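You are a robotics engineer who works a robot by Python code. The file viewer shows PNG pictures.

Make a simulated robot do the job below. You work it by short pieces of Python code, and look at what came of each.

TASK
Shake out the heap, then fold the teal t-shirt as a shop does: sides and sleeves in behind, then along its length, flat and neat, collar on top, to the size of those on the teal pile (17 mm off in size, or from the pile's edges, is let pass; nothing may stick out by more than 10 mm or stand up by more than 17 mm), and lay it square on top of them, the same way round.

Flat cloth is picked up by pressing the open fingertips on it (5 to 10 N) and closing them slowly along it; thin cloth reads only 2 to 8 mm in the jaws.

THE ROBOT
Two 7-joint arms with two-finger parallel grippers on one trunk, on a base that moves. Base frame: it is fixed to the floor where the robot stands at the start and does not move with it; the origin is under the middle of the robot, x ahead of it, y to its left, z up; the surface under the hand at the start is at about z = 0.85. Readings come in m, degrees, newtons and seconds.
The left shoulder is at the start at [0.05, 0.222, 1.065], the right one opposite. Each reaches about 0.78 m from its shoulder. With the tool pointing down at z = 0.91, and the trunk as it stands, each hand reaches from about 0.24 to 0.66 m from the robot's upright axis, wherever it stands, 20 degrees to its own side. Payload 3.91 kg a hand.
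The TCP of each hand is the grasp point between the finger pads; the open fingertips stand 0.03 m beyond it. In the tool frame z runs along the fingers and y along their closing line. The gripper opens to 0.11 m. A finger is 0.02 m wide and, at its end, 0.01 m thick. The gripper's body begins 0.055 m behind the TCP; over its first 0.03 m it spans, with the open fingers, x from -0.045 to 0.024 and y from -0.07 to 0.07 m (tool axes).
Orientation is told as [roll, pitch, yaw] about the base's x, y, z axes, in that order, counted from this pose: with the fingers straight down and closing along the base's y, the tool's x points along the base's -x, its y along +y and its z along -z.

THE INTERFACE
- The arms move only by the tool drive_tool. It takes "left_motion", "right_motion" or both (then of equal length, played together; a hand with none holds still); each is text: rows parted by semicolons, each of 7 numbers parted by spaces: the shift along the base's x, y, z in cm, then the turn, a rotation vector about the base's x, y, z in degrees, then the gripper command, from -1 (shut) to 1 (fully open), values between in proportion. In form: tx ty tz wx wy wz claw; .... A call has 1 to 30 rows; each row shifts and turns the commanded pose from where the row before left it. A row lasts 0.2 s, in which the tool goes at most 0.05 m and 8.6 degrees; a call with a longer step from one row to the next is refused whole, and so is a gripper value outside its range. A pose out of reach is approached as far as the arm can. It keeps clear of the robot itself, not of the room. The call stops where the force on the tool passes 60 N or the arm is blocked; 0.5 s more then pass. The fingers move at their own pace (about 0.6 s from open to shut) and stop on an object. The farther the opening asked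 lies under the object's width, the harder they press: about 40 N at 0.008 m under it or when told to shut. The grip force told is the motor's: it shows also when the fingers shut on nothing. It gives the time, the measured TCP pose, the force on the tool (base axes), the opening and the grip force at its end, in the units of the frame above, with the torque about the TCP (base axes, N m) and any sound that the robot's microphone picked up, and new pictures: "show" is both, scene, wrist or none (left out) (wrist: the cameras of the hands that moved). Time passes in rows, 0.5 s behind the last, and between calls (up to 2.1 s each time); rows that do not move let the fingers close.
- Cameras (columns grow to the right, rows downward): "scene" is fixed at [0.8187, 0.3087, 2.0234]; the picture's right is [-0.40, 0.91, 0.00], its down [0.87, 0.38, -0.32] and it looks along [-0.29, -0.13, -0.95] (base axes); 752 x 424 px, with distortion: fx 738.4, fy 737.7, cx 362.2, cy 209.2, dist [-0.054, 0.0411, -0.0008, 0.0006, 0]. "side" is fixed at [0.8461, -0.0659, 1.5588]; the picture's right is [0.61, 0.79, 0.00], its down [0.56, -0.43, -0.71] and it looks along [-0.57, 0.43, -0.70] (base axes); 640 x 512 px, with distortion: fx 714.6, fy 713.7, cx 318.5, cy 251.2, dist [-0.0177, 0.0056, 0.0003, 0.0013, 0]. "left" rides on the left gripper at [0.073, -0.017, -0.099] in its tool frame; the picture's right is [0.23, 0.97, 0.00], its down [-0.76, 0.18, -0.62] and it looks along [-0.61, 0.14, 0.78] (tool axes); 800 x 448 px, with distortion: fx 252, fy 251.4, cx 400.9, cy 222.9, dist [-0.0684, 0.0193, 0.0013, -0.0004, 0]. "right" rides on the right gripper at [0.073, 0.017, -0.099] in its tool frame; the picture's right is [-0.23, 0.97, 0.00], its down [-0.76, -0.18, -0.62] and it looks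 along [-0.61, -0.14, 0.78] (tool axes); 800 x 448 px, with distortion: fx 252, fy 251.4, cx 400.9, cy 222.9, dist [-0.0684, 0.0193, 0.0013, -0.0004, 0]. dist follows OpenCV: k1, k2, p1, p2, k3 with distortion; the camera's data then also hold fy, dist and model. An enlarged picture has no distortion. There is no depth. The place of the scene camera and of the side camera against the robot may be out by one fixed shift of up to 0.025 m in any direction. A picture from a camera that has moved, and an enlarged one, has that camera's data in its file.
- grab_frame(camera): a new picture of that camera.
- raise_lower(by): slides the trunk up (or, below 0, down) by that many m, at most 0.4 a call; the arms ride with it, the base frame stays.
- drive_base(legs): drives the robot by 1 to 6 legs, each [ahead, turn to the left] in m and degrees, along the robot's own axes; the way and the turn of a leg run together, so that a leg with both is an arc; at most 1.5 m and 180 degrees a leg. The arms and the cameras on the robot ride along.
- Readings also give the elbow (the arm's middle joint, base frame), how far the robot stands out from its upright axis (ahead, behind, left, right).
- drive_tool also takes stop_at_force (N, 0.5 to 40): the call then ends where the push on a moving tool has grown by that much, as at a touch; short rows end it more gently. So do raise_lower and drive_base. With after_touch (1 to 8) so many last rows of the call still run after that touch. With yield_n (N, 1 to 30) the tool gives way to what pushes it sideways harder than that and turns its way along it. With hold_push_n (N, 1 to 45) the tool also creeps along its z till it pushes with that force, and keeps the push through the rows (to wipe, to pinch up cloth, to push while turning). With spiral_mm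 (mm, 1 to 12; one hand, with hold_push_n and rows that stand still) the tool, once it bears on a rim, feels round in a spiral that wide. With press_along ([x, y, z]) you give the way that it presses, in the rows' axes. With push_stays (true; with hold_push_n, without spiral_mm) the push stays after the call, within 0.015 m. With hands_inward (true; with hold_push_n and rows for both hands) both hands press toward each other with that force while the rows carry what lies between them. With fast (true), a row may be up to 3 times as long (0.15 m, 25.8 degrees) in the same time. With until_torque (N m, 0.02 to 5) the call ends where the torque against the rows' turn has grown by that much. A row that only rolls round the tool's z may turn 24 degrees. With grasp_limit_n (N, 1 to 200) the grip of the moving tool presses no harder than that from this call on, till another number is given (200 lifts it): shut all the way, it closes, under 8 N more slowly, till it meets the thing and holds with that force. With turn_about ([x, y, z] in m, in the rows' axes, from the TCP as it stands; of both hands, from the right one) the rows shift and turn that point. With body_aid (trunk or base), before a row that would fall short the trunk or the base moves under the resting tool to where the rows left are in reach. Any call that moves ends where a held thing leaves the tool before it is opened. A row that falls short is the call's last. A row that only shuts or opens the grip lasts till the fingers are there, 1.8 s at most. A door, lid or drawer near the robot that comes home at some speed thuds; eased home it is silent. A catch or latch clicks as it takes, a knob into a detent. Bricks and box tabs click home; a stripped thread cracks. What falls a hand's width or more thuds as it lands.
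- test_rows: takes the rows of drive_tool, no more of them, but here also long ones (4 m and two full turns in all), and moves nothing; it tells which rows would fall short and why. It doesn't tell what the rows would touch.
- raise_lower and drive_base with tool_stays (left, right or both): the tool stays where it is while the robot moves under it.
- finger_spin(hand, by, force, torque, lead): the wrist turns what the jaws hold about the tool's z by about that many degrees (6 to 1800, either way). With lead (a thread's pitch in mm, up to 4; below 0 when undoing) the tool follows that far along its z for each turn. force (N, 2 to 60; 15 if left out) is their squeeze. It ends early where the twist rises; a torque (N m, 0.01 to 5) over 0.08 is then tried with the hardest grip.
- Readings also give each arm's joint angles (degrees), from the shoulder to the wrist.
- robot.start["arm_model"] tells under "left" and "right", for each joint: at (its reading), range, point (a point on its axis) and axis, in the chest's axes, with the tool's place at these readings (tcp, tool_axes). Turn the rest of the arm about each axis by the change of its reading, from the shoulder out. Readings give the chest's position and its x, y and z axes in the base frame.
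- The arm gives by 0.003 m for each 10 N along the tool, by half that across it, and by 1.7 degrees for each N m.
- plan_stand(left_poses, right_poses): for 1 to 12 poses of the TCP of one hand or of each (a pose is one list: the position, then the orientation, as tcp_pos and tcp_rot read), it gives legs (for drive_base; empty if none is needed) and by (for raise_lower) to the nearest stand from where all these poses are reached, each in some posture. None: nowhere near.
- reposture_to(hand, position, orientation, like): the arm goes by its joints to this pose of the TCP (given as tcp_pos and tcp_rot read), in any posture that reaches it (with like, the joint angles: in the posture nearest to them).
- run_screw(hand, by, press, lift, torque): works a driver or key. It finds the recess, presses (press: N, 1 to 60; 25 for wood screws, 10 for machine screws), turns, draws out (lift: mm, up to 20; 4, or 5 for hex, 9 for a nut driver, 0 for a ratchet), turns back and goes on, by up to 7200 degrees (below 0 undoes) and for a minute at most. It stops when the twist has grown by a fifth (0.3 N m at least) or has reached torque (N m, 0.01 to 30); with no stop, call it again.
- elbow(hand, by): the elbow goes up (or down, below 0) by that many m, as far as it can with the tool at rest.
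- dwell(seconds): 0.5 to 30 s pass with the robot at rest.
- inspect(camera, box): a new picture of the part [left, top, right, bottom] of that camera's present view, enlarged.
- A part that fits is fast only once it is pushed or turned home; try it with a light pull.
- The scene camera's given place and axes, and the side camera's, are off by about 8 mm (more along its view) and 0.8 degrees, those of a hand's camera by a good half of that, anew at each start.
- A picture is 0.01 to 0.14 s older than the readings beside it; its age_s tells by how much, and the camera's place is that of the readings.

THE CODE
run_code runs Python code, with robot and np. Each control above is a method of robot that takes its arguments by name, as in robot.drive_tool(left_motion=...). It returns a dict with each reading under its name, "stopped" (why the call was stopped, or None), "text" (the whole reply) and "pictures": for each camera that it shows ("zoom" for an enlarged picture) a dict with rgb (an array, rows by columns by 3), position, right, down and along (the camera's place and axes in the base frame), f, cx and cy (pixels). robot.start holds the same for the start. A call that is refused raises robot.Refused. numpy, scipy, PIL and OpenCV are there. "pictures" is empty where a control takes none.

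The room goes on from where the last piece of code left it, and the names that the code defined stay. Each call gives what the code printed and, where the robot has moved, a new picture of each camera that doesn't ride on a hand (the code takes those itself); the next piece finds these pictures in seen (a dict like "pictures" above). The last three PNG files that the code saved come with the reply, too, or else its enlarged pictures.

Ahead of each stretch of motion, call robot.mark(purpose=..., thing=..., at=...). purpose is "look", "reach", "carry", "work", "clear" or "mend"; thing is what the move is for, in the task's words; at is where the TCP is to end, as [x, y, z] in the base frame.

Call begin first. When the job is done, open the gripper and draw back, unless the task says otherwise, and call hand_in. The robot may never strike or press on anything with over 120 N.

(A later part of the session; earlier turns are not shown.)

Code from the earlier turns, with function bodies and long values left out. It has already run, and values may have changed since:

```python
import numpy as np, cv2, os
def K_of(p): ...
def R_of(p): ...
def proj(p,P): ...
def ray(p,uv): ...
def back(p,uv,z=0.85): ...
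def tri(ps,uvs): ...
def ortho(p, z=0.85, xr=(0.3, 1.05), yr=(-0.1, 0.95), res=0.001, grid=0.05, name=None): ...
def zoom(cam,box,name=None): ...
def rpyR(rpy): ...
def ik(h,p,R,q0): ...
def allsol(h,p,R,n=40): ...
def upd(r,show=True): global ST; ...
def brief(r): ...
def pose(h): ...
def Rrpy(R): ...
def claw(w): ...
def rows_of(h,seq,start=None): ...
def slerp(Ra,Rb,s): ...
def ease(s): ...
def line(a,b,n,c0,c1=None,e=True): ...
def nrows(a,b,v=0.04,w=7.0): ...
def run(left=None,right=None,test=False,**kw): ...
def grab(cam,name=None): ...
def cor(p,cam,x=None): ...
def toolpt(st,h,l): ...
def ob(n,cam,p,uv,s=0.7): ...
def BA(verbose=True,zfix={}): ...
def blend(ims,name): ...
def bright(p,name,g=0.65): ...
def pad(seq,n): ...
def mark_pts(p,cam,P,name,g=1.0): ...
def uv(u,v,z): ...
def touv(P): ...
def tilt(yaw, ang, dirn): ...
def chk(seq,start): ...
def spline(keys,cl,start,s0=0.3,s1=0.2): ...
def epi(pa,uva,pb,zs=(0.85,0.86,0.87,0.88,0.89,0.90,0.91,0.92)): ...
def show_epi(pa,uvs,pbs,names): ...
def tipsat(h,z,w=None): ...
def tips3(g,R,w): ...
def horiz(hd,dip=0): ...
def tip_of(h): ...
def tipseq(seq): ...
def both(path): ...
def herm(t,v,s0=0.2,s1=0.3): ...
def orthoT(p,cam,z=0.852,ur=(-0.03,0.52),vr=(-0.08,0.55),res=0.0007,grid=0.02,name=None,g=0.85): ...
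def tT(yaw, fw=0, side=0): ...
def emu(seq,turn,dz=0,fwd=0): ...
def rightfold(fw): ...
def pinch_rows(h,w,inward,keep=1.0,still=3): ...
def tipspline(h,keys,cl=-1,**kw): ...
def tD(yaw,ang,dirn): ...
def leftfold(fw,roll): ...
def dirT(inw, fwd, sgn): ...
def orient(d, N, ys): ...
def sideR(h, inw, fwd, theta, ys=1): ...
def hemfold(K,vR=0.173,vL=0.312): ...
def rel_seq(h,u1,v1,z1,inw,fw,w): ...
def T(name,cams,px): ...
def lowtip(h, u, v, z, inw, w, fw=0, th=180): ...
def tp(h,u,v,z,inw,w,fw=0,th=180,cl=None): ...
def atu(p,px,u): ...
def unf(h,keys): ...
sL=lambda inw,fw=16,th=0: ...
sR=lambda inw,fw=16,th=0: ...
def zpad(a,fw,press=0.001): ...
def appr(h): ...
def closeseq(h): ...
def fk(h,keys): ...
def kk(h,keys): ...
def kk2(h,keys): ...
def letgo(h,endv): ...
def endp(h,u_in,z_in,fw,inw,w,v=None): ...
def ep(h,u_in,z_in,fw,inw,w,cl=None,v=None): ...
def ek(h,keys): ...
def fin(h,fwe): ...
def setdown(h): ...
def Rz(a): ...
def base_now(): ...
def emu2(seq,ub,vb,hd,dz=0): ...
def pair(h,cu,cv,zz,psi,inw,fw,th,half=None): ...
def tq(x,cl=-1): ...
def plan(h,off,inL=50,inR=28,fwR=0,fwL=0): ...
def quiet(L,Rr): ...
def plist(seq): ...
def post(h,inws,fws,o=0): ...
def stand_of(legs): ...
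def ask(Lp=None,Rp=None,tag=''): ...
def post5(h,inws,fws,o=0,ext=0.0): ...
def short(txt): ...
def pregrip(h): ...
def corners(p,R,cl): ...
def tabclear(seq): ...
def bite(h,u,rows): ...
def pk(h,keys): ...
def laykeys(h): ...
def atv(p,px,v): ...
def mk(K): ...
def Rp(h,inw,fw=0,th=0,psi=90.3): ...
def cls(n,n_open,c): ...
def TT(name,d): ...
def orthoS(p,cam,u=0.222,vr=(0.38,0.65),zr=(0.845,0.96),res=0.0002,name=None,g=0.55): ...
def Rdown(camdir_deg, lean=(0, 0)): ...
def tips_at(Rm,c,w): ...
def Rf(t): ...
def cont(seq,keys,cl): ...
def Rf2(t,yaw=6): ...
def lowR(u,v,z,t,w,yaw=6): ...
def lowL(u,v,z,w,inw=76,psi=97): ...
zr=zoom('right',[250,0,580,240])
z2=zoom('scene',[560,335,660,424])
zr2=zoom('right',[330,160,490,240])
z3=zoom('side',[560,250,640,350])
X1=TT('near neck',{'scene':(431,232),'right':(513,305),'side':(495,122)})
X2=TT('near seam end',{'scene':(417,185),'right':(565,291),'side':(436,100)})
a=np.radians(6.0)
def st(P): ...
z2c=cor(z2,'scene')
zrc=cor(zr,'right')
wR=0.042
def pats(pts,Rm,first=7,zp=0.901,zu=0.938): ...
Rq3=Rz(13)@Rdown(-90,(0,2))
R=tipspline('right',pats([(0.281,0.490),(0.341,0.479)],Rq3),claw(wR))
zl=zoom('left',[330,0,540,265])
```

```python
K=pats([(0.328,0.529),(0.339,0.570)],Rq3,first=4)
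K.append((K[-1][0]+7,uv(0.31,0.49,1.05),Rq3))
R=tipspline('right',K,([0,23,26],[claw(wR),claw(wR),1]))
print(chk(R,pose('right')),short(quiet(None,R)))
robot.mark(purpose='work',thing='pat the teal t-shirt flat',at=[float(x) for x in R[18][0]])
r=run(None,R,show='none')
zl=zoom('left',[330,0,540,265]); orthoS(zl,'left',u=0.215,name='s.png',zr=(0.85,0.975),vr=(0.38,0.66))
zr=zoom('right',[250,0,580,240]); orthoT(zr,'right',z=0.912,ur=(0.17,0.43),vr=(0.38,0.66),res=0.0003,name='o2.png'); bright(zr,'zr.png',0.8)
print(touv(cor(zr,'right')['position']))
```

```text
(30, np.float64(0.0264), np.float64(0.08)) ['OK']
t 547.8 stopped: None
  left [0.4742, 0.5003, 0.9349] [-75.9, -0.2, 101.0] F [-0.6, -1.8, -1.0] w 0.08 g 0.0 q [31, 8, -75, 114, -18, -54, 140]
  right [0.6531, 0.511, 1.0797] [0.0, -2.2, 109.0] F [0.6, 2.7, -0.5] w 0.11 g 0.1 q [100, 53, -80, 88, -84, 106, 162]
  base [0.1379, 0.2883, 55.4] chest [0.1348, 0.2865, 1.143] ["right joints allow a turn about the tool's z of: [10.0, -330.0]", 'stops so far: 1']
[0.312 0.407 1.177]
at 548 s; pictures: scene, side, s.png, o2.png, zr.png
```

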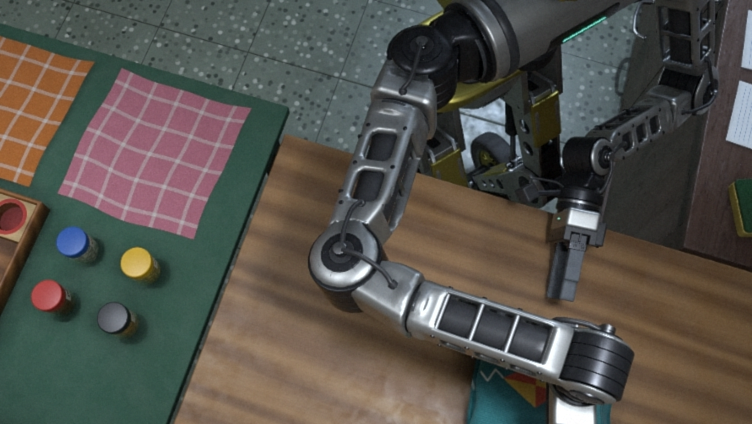

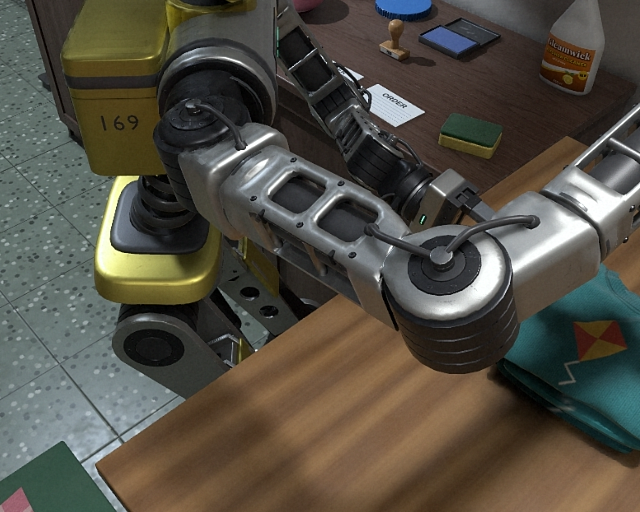

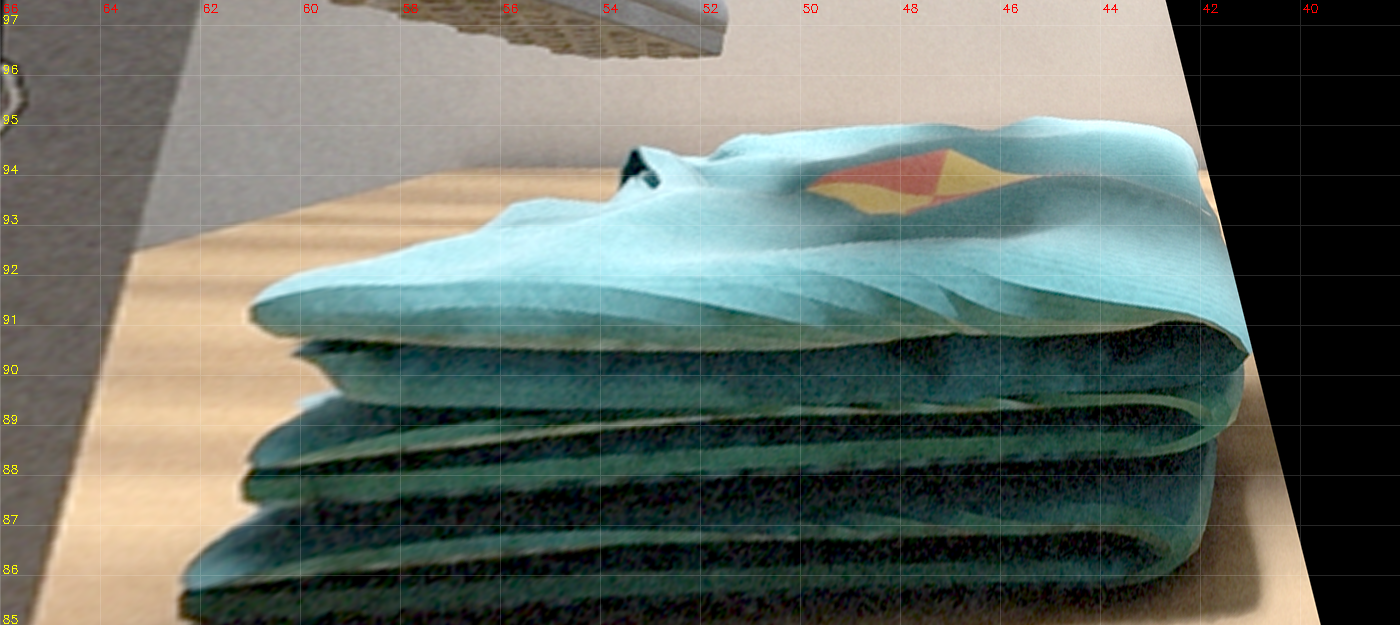

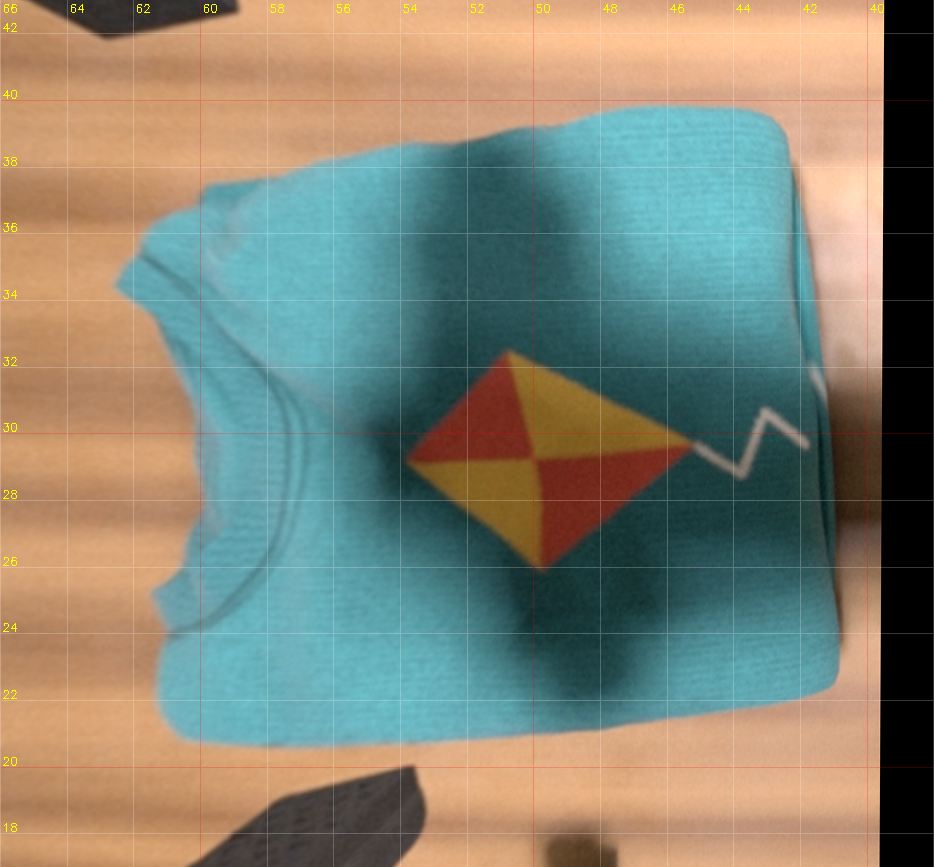

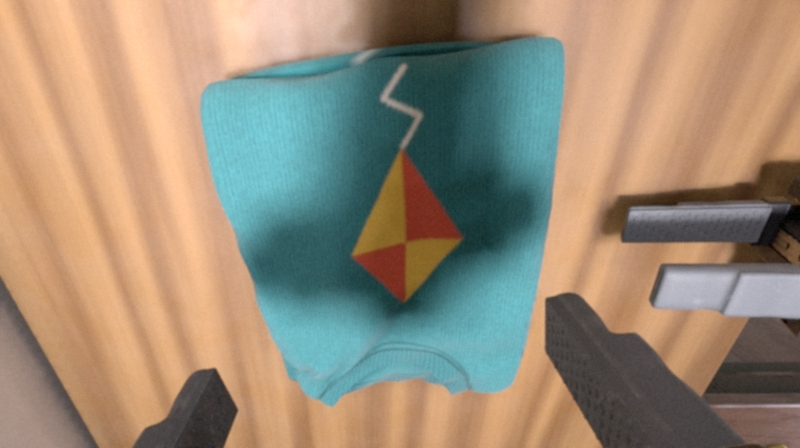

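```python
KL=[(10,uv(0.075,0.52,1.03),Rp('left',50,psi=95))]
KR=[(10,uv(0.26,0.27,1.08),Rz(25)@Rdown(-90,(0,15)))]
L=tipspline('left',KL,([0,3,6],[claw(0.08),claw(0.08),1])); R=tipspline('right',KR,1)
t=short(quiet(L,R)); print(chk(L,pose('left')),chk(R,pose('right')),t)
if t==['OK']:
    robot.mark(purpose='clear',thing='teal t-shirt on the teal pile',at=[float(x) for x in R[-1][0]])
    r=run(L,R,show='wrist')
    z2=zoom('scene',[450,305,670,424]); bright(z2,'z2.png',0.8)
    bright(r['pictures']['left'],'L.png',0.7); bright(r['pictures']['right'],'R.png',0.7)
```

```text
(10, np.float64(0.019), np.float64(2.59)) (10, np.float64(0.0316), np.float64(1.75)) ['OK']
t 550.3 stopped: None
  left [0.3934, 0.5122, 1.049] [-50.1, 0.1, 100.9] F [-1.3, -2.0, 0.7] w 0.11 g 0.1 q [49, 0, -56, 132, 25, -106, 129]
  right [0.6304, 0.2812, 1.1094] [-0.1, -14.8, 121.0] F [0.2, 2.8, 2.7] w 0.11 g 0.0 q [102, 100, -69, 116, -65, 109, 139]
  base [0.1379, 0.2883, 55.4] chest [0.1348, 0.2863, 1.1436] ["left joints allow a turn about the tool's z of: [360.0, -70.0]", "right joints allow a turn about the tool's z of: [30.0, -310.0]", 'stops so far: 1']
at 550 s; pictures: scene, side, z2.png, L.png, R.png
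```

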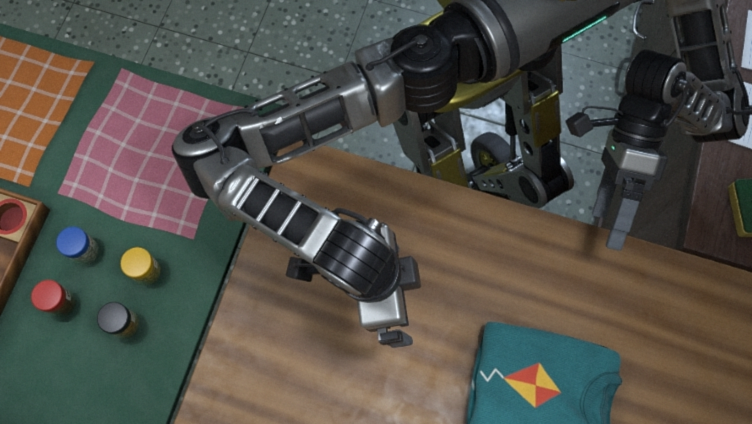

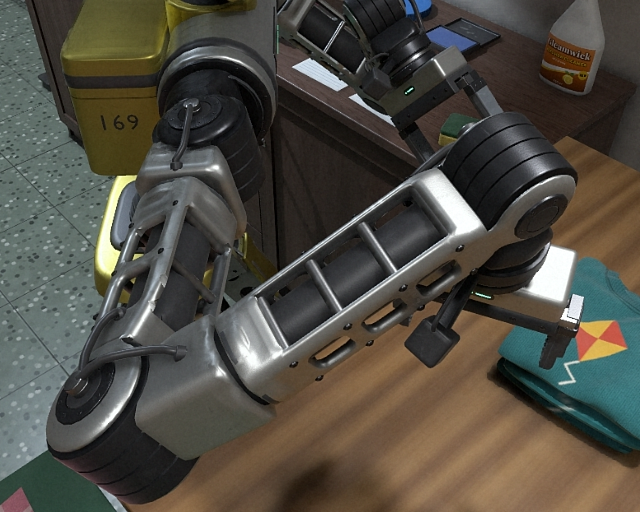

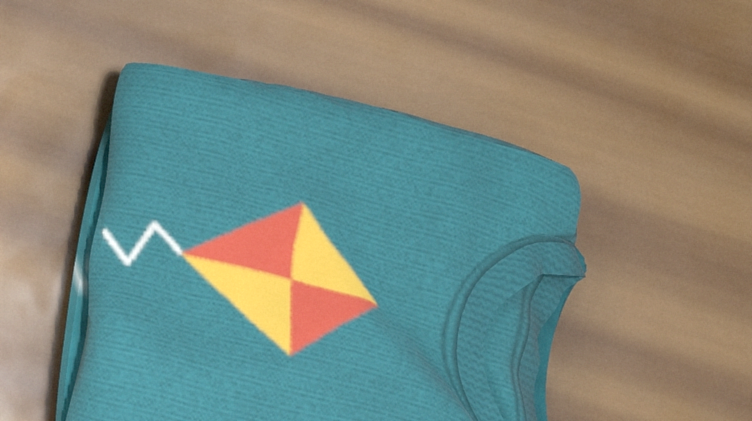

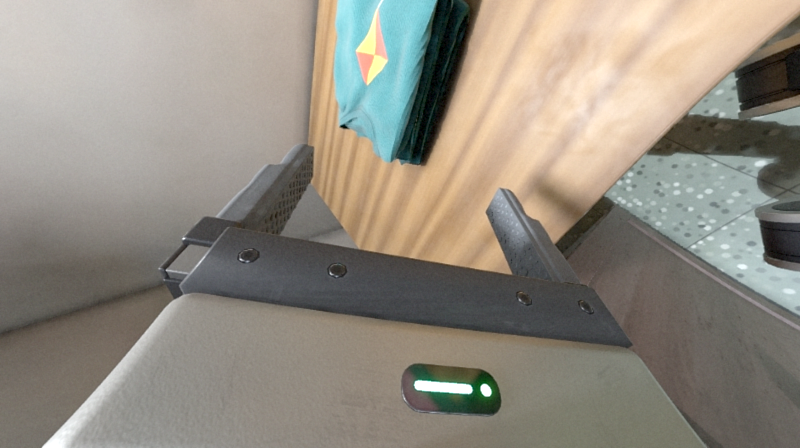

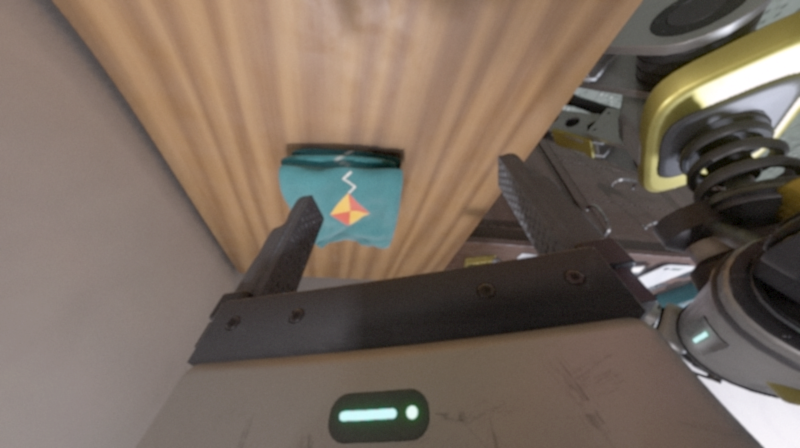

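```python
zl=zoom('left',[310,0,490,180]); bright(zl,'zl.png',0.7)
zr=zoom('right',[265,130,425,260]); bright(zr,'zr.png',0.7)
zs=zoom('side',[490,250,640,460]); bright(zs,'zs.png',0.7)
z2c=cor(z2,'scene')
for nm,px,zz in (('fold near corner',(122,66),0.903),('fold',(100,200),0.903),('fold',(68,410),0.903),('near side',(300,92),0.908),('near side',(520,148),0.908),('near shoulder',(579,190),0.91),('near neck',(585,276),0.904),('back collar',(537,390),0.897),('pile fold',(72,300),0.878)):
    P=touv(back(z2c,px,zz)); print(nm,np.round(P,4),st(P))
```

```text
fold near corner [[0.223 0.405 0.903]] (np.float64(0.0021), np.float64(-0.0928))
fold [[0.283 0.411 0.903]] (np.float64(0.0014), np.float64(-0.0325))
fold [[0.372 0.42  0.903]] (np.float64(0.0014), np.float64(0.0579))
near side [[0.211 0.483 0.908]] (np.float64(0.0804), np.float64(-0.0962))
near side [[0.206 0.581 0.908]] (np.float64(0.1783), np.float64(-0.0911))
near shoulder [[0.216 0.609 0.91 ]] (np.float64(0.2048), np.float64(-0.0777))
near neck [[0.251 0.62  0.904]] (np.float64(0.2126), np.float64(-0.0424))
back collar [[0.303 0.612 0.897]] (np.float64(0.1989), np.float64(0.0087))
pile fold [[0.325 0.413 0.878]] (np.float64(-0.0008), np.float64(0.0096))
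at 550 s; pictures: zl.png, zr.png, zs.png
```

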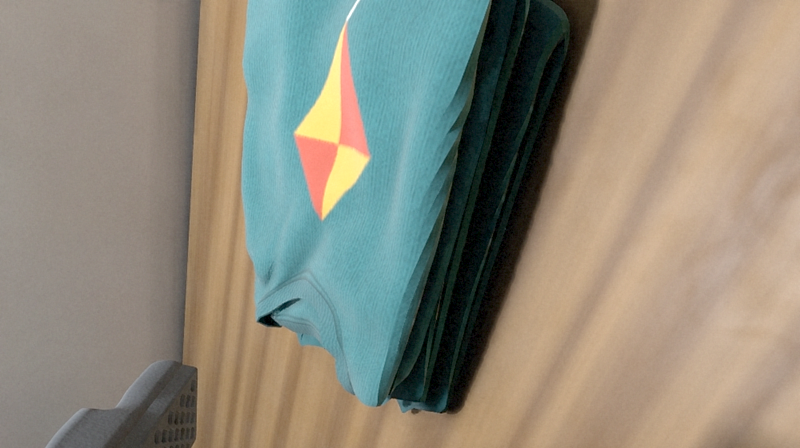

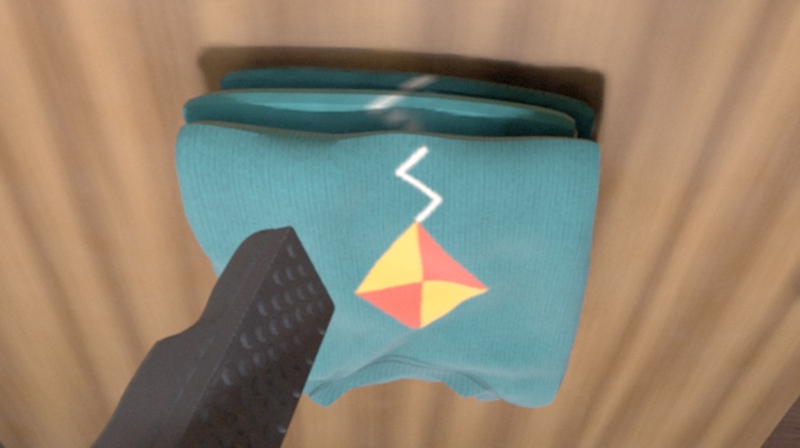

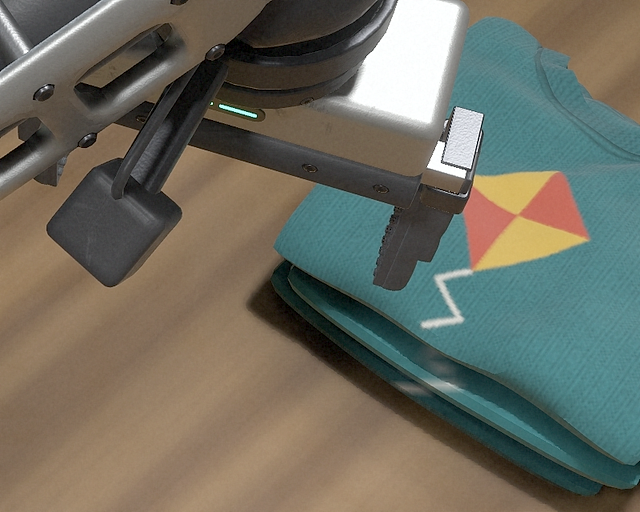

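```python
Z={'left':zl,'right':zr,'side':zs,'scene':z2}
TT('kite top',{'left':(323,220),'right':(418,329),'side':(557,171),'scene':(377,305)})
TT('kite centre',{'left':(337,144),'right':(423,282),'side':(517,215),'scene':(291,279)})
TT('kite far',{'left':(294,135),'right':(355,293),'side':(590,239),'scene':(290,355)})
TT('kite near',{'left':(370,157),'right':(489,290),'scene':(303,202)})
TT('kite bottom',{'left':(346,23),'right':(417,220),'side':(472,271),'scene':(181,253)})
X=TT('far neck',{'left':(256,320),'right':(328,405)}); print(st(touv(X)))
```

```text
kite top [0.2912, 0.5346, 0.9171] res mm [np.float64(1.7), np.float64(1.5), np.float64(2.1), np.float64(1.2)]
kite centre [0.2918, 0.4974, 0.916] res mm [np.float64(2.2), np.float64(0.2), np.float64(1.4), np.float64(1.3)]
kite far [0.3236, 0.5035, 0.9221] res mm [np.float64(2.2), np.float64(0.3), np.float64(0.8), np.float64(1.7)]
kite near [0.2594, 0.4943, 0.9198] res mm [np.float64(1.3), np.float64(0.2), np.float64(1.4)]
kite bottom [0.2965, 0.4498, 0.9199] res mm [np.float64(2.8), np.float64(0.2), np.float64(1.0), np.float64(1.9)]
far neck [0.3416, 0.6196, 0.9191] res mm [np.float64(1.4), np.float64(1.4)]
(np.float64(0.2027), np.float64(0.048))
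at 550 s; pictures: none, as the robot has not moved
```

Request:
hand_in()

```text
Handed in.
```

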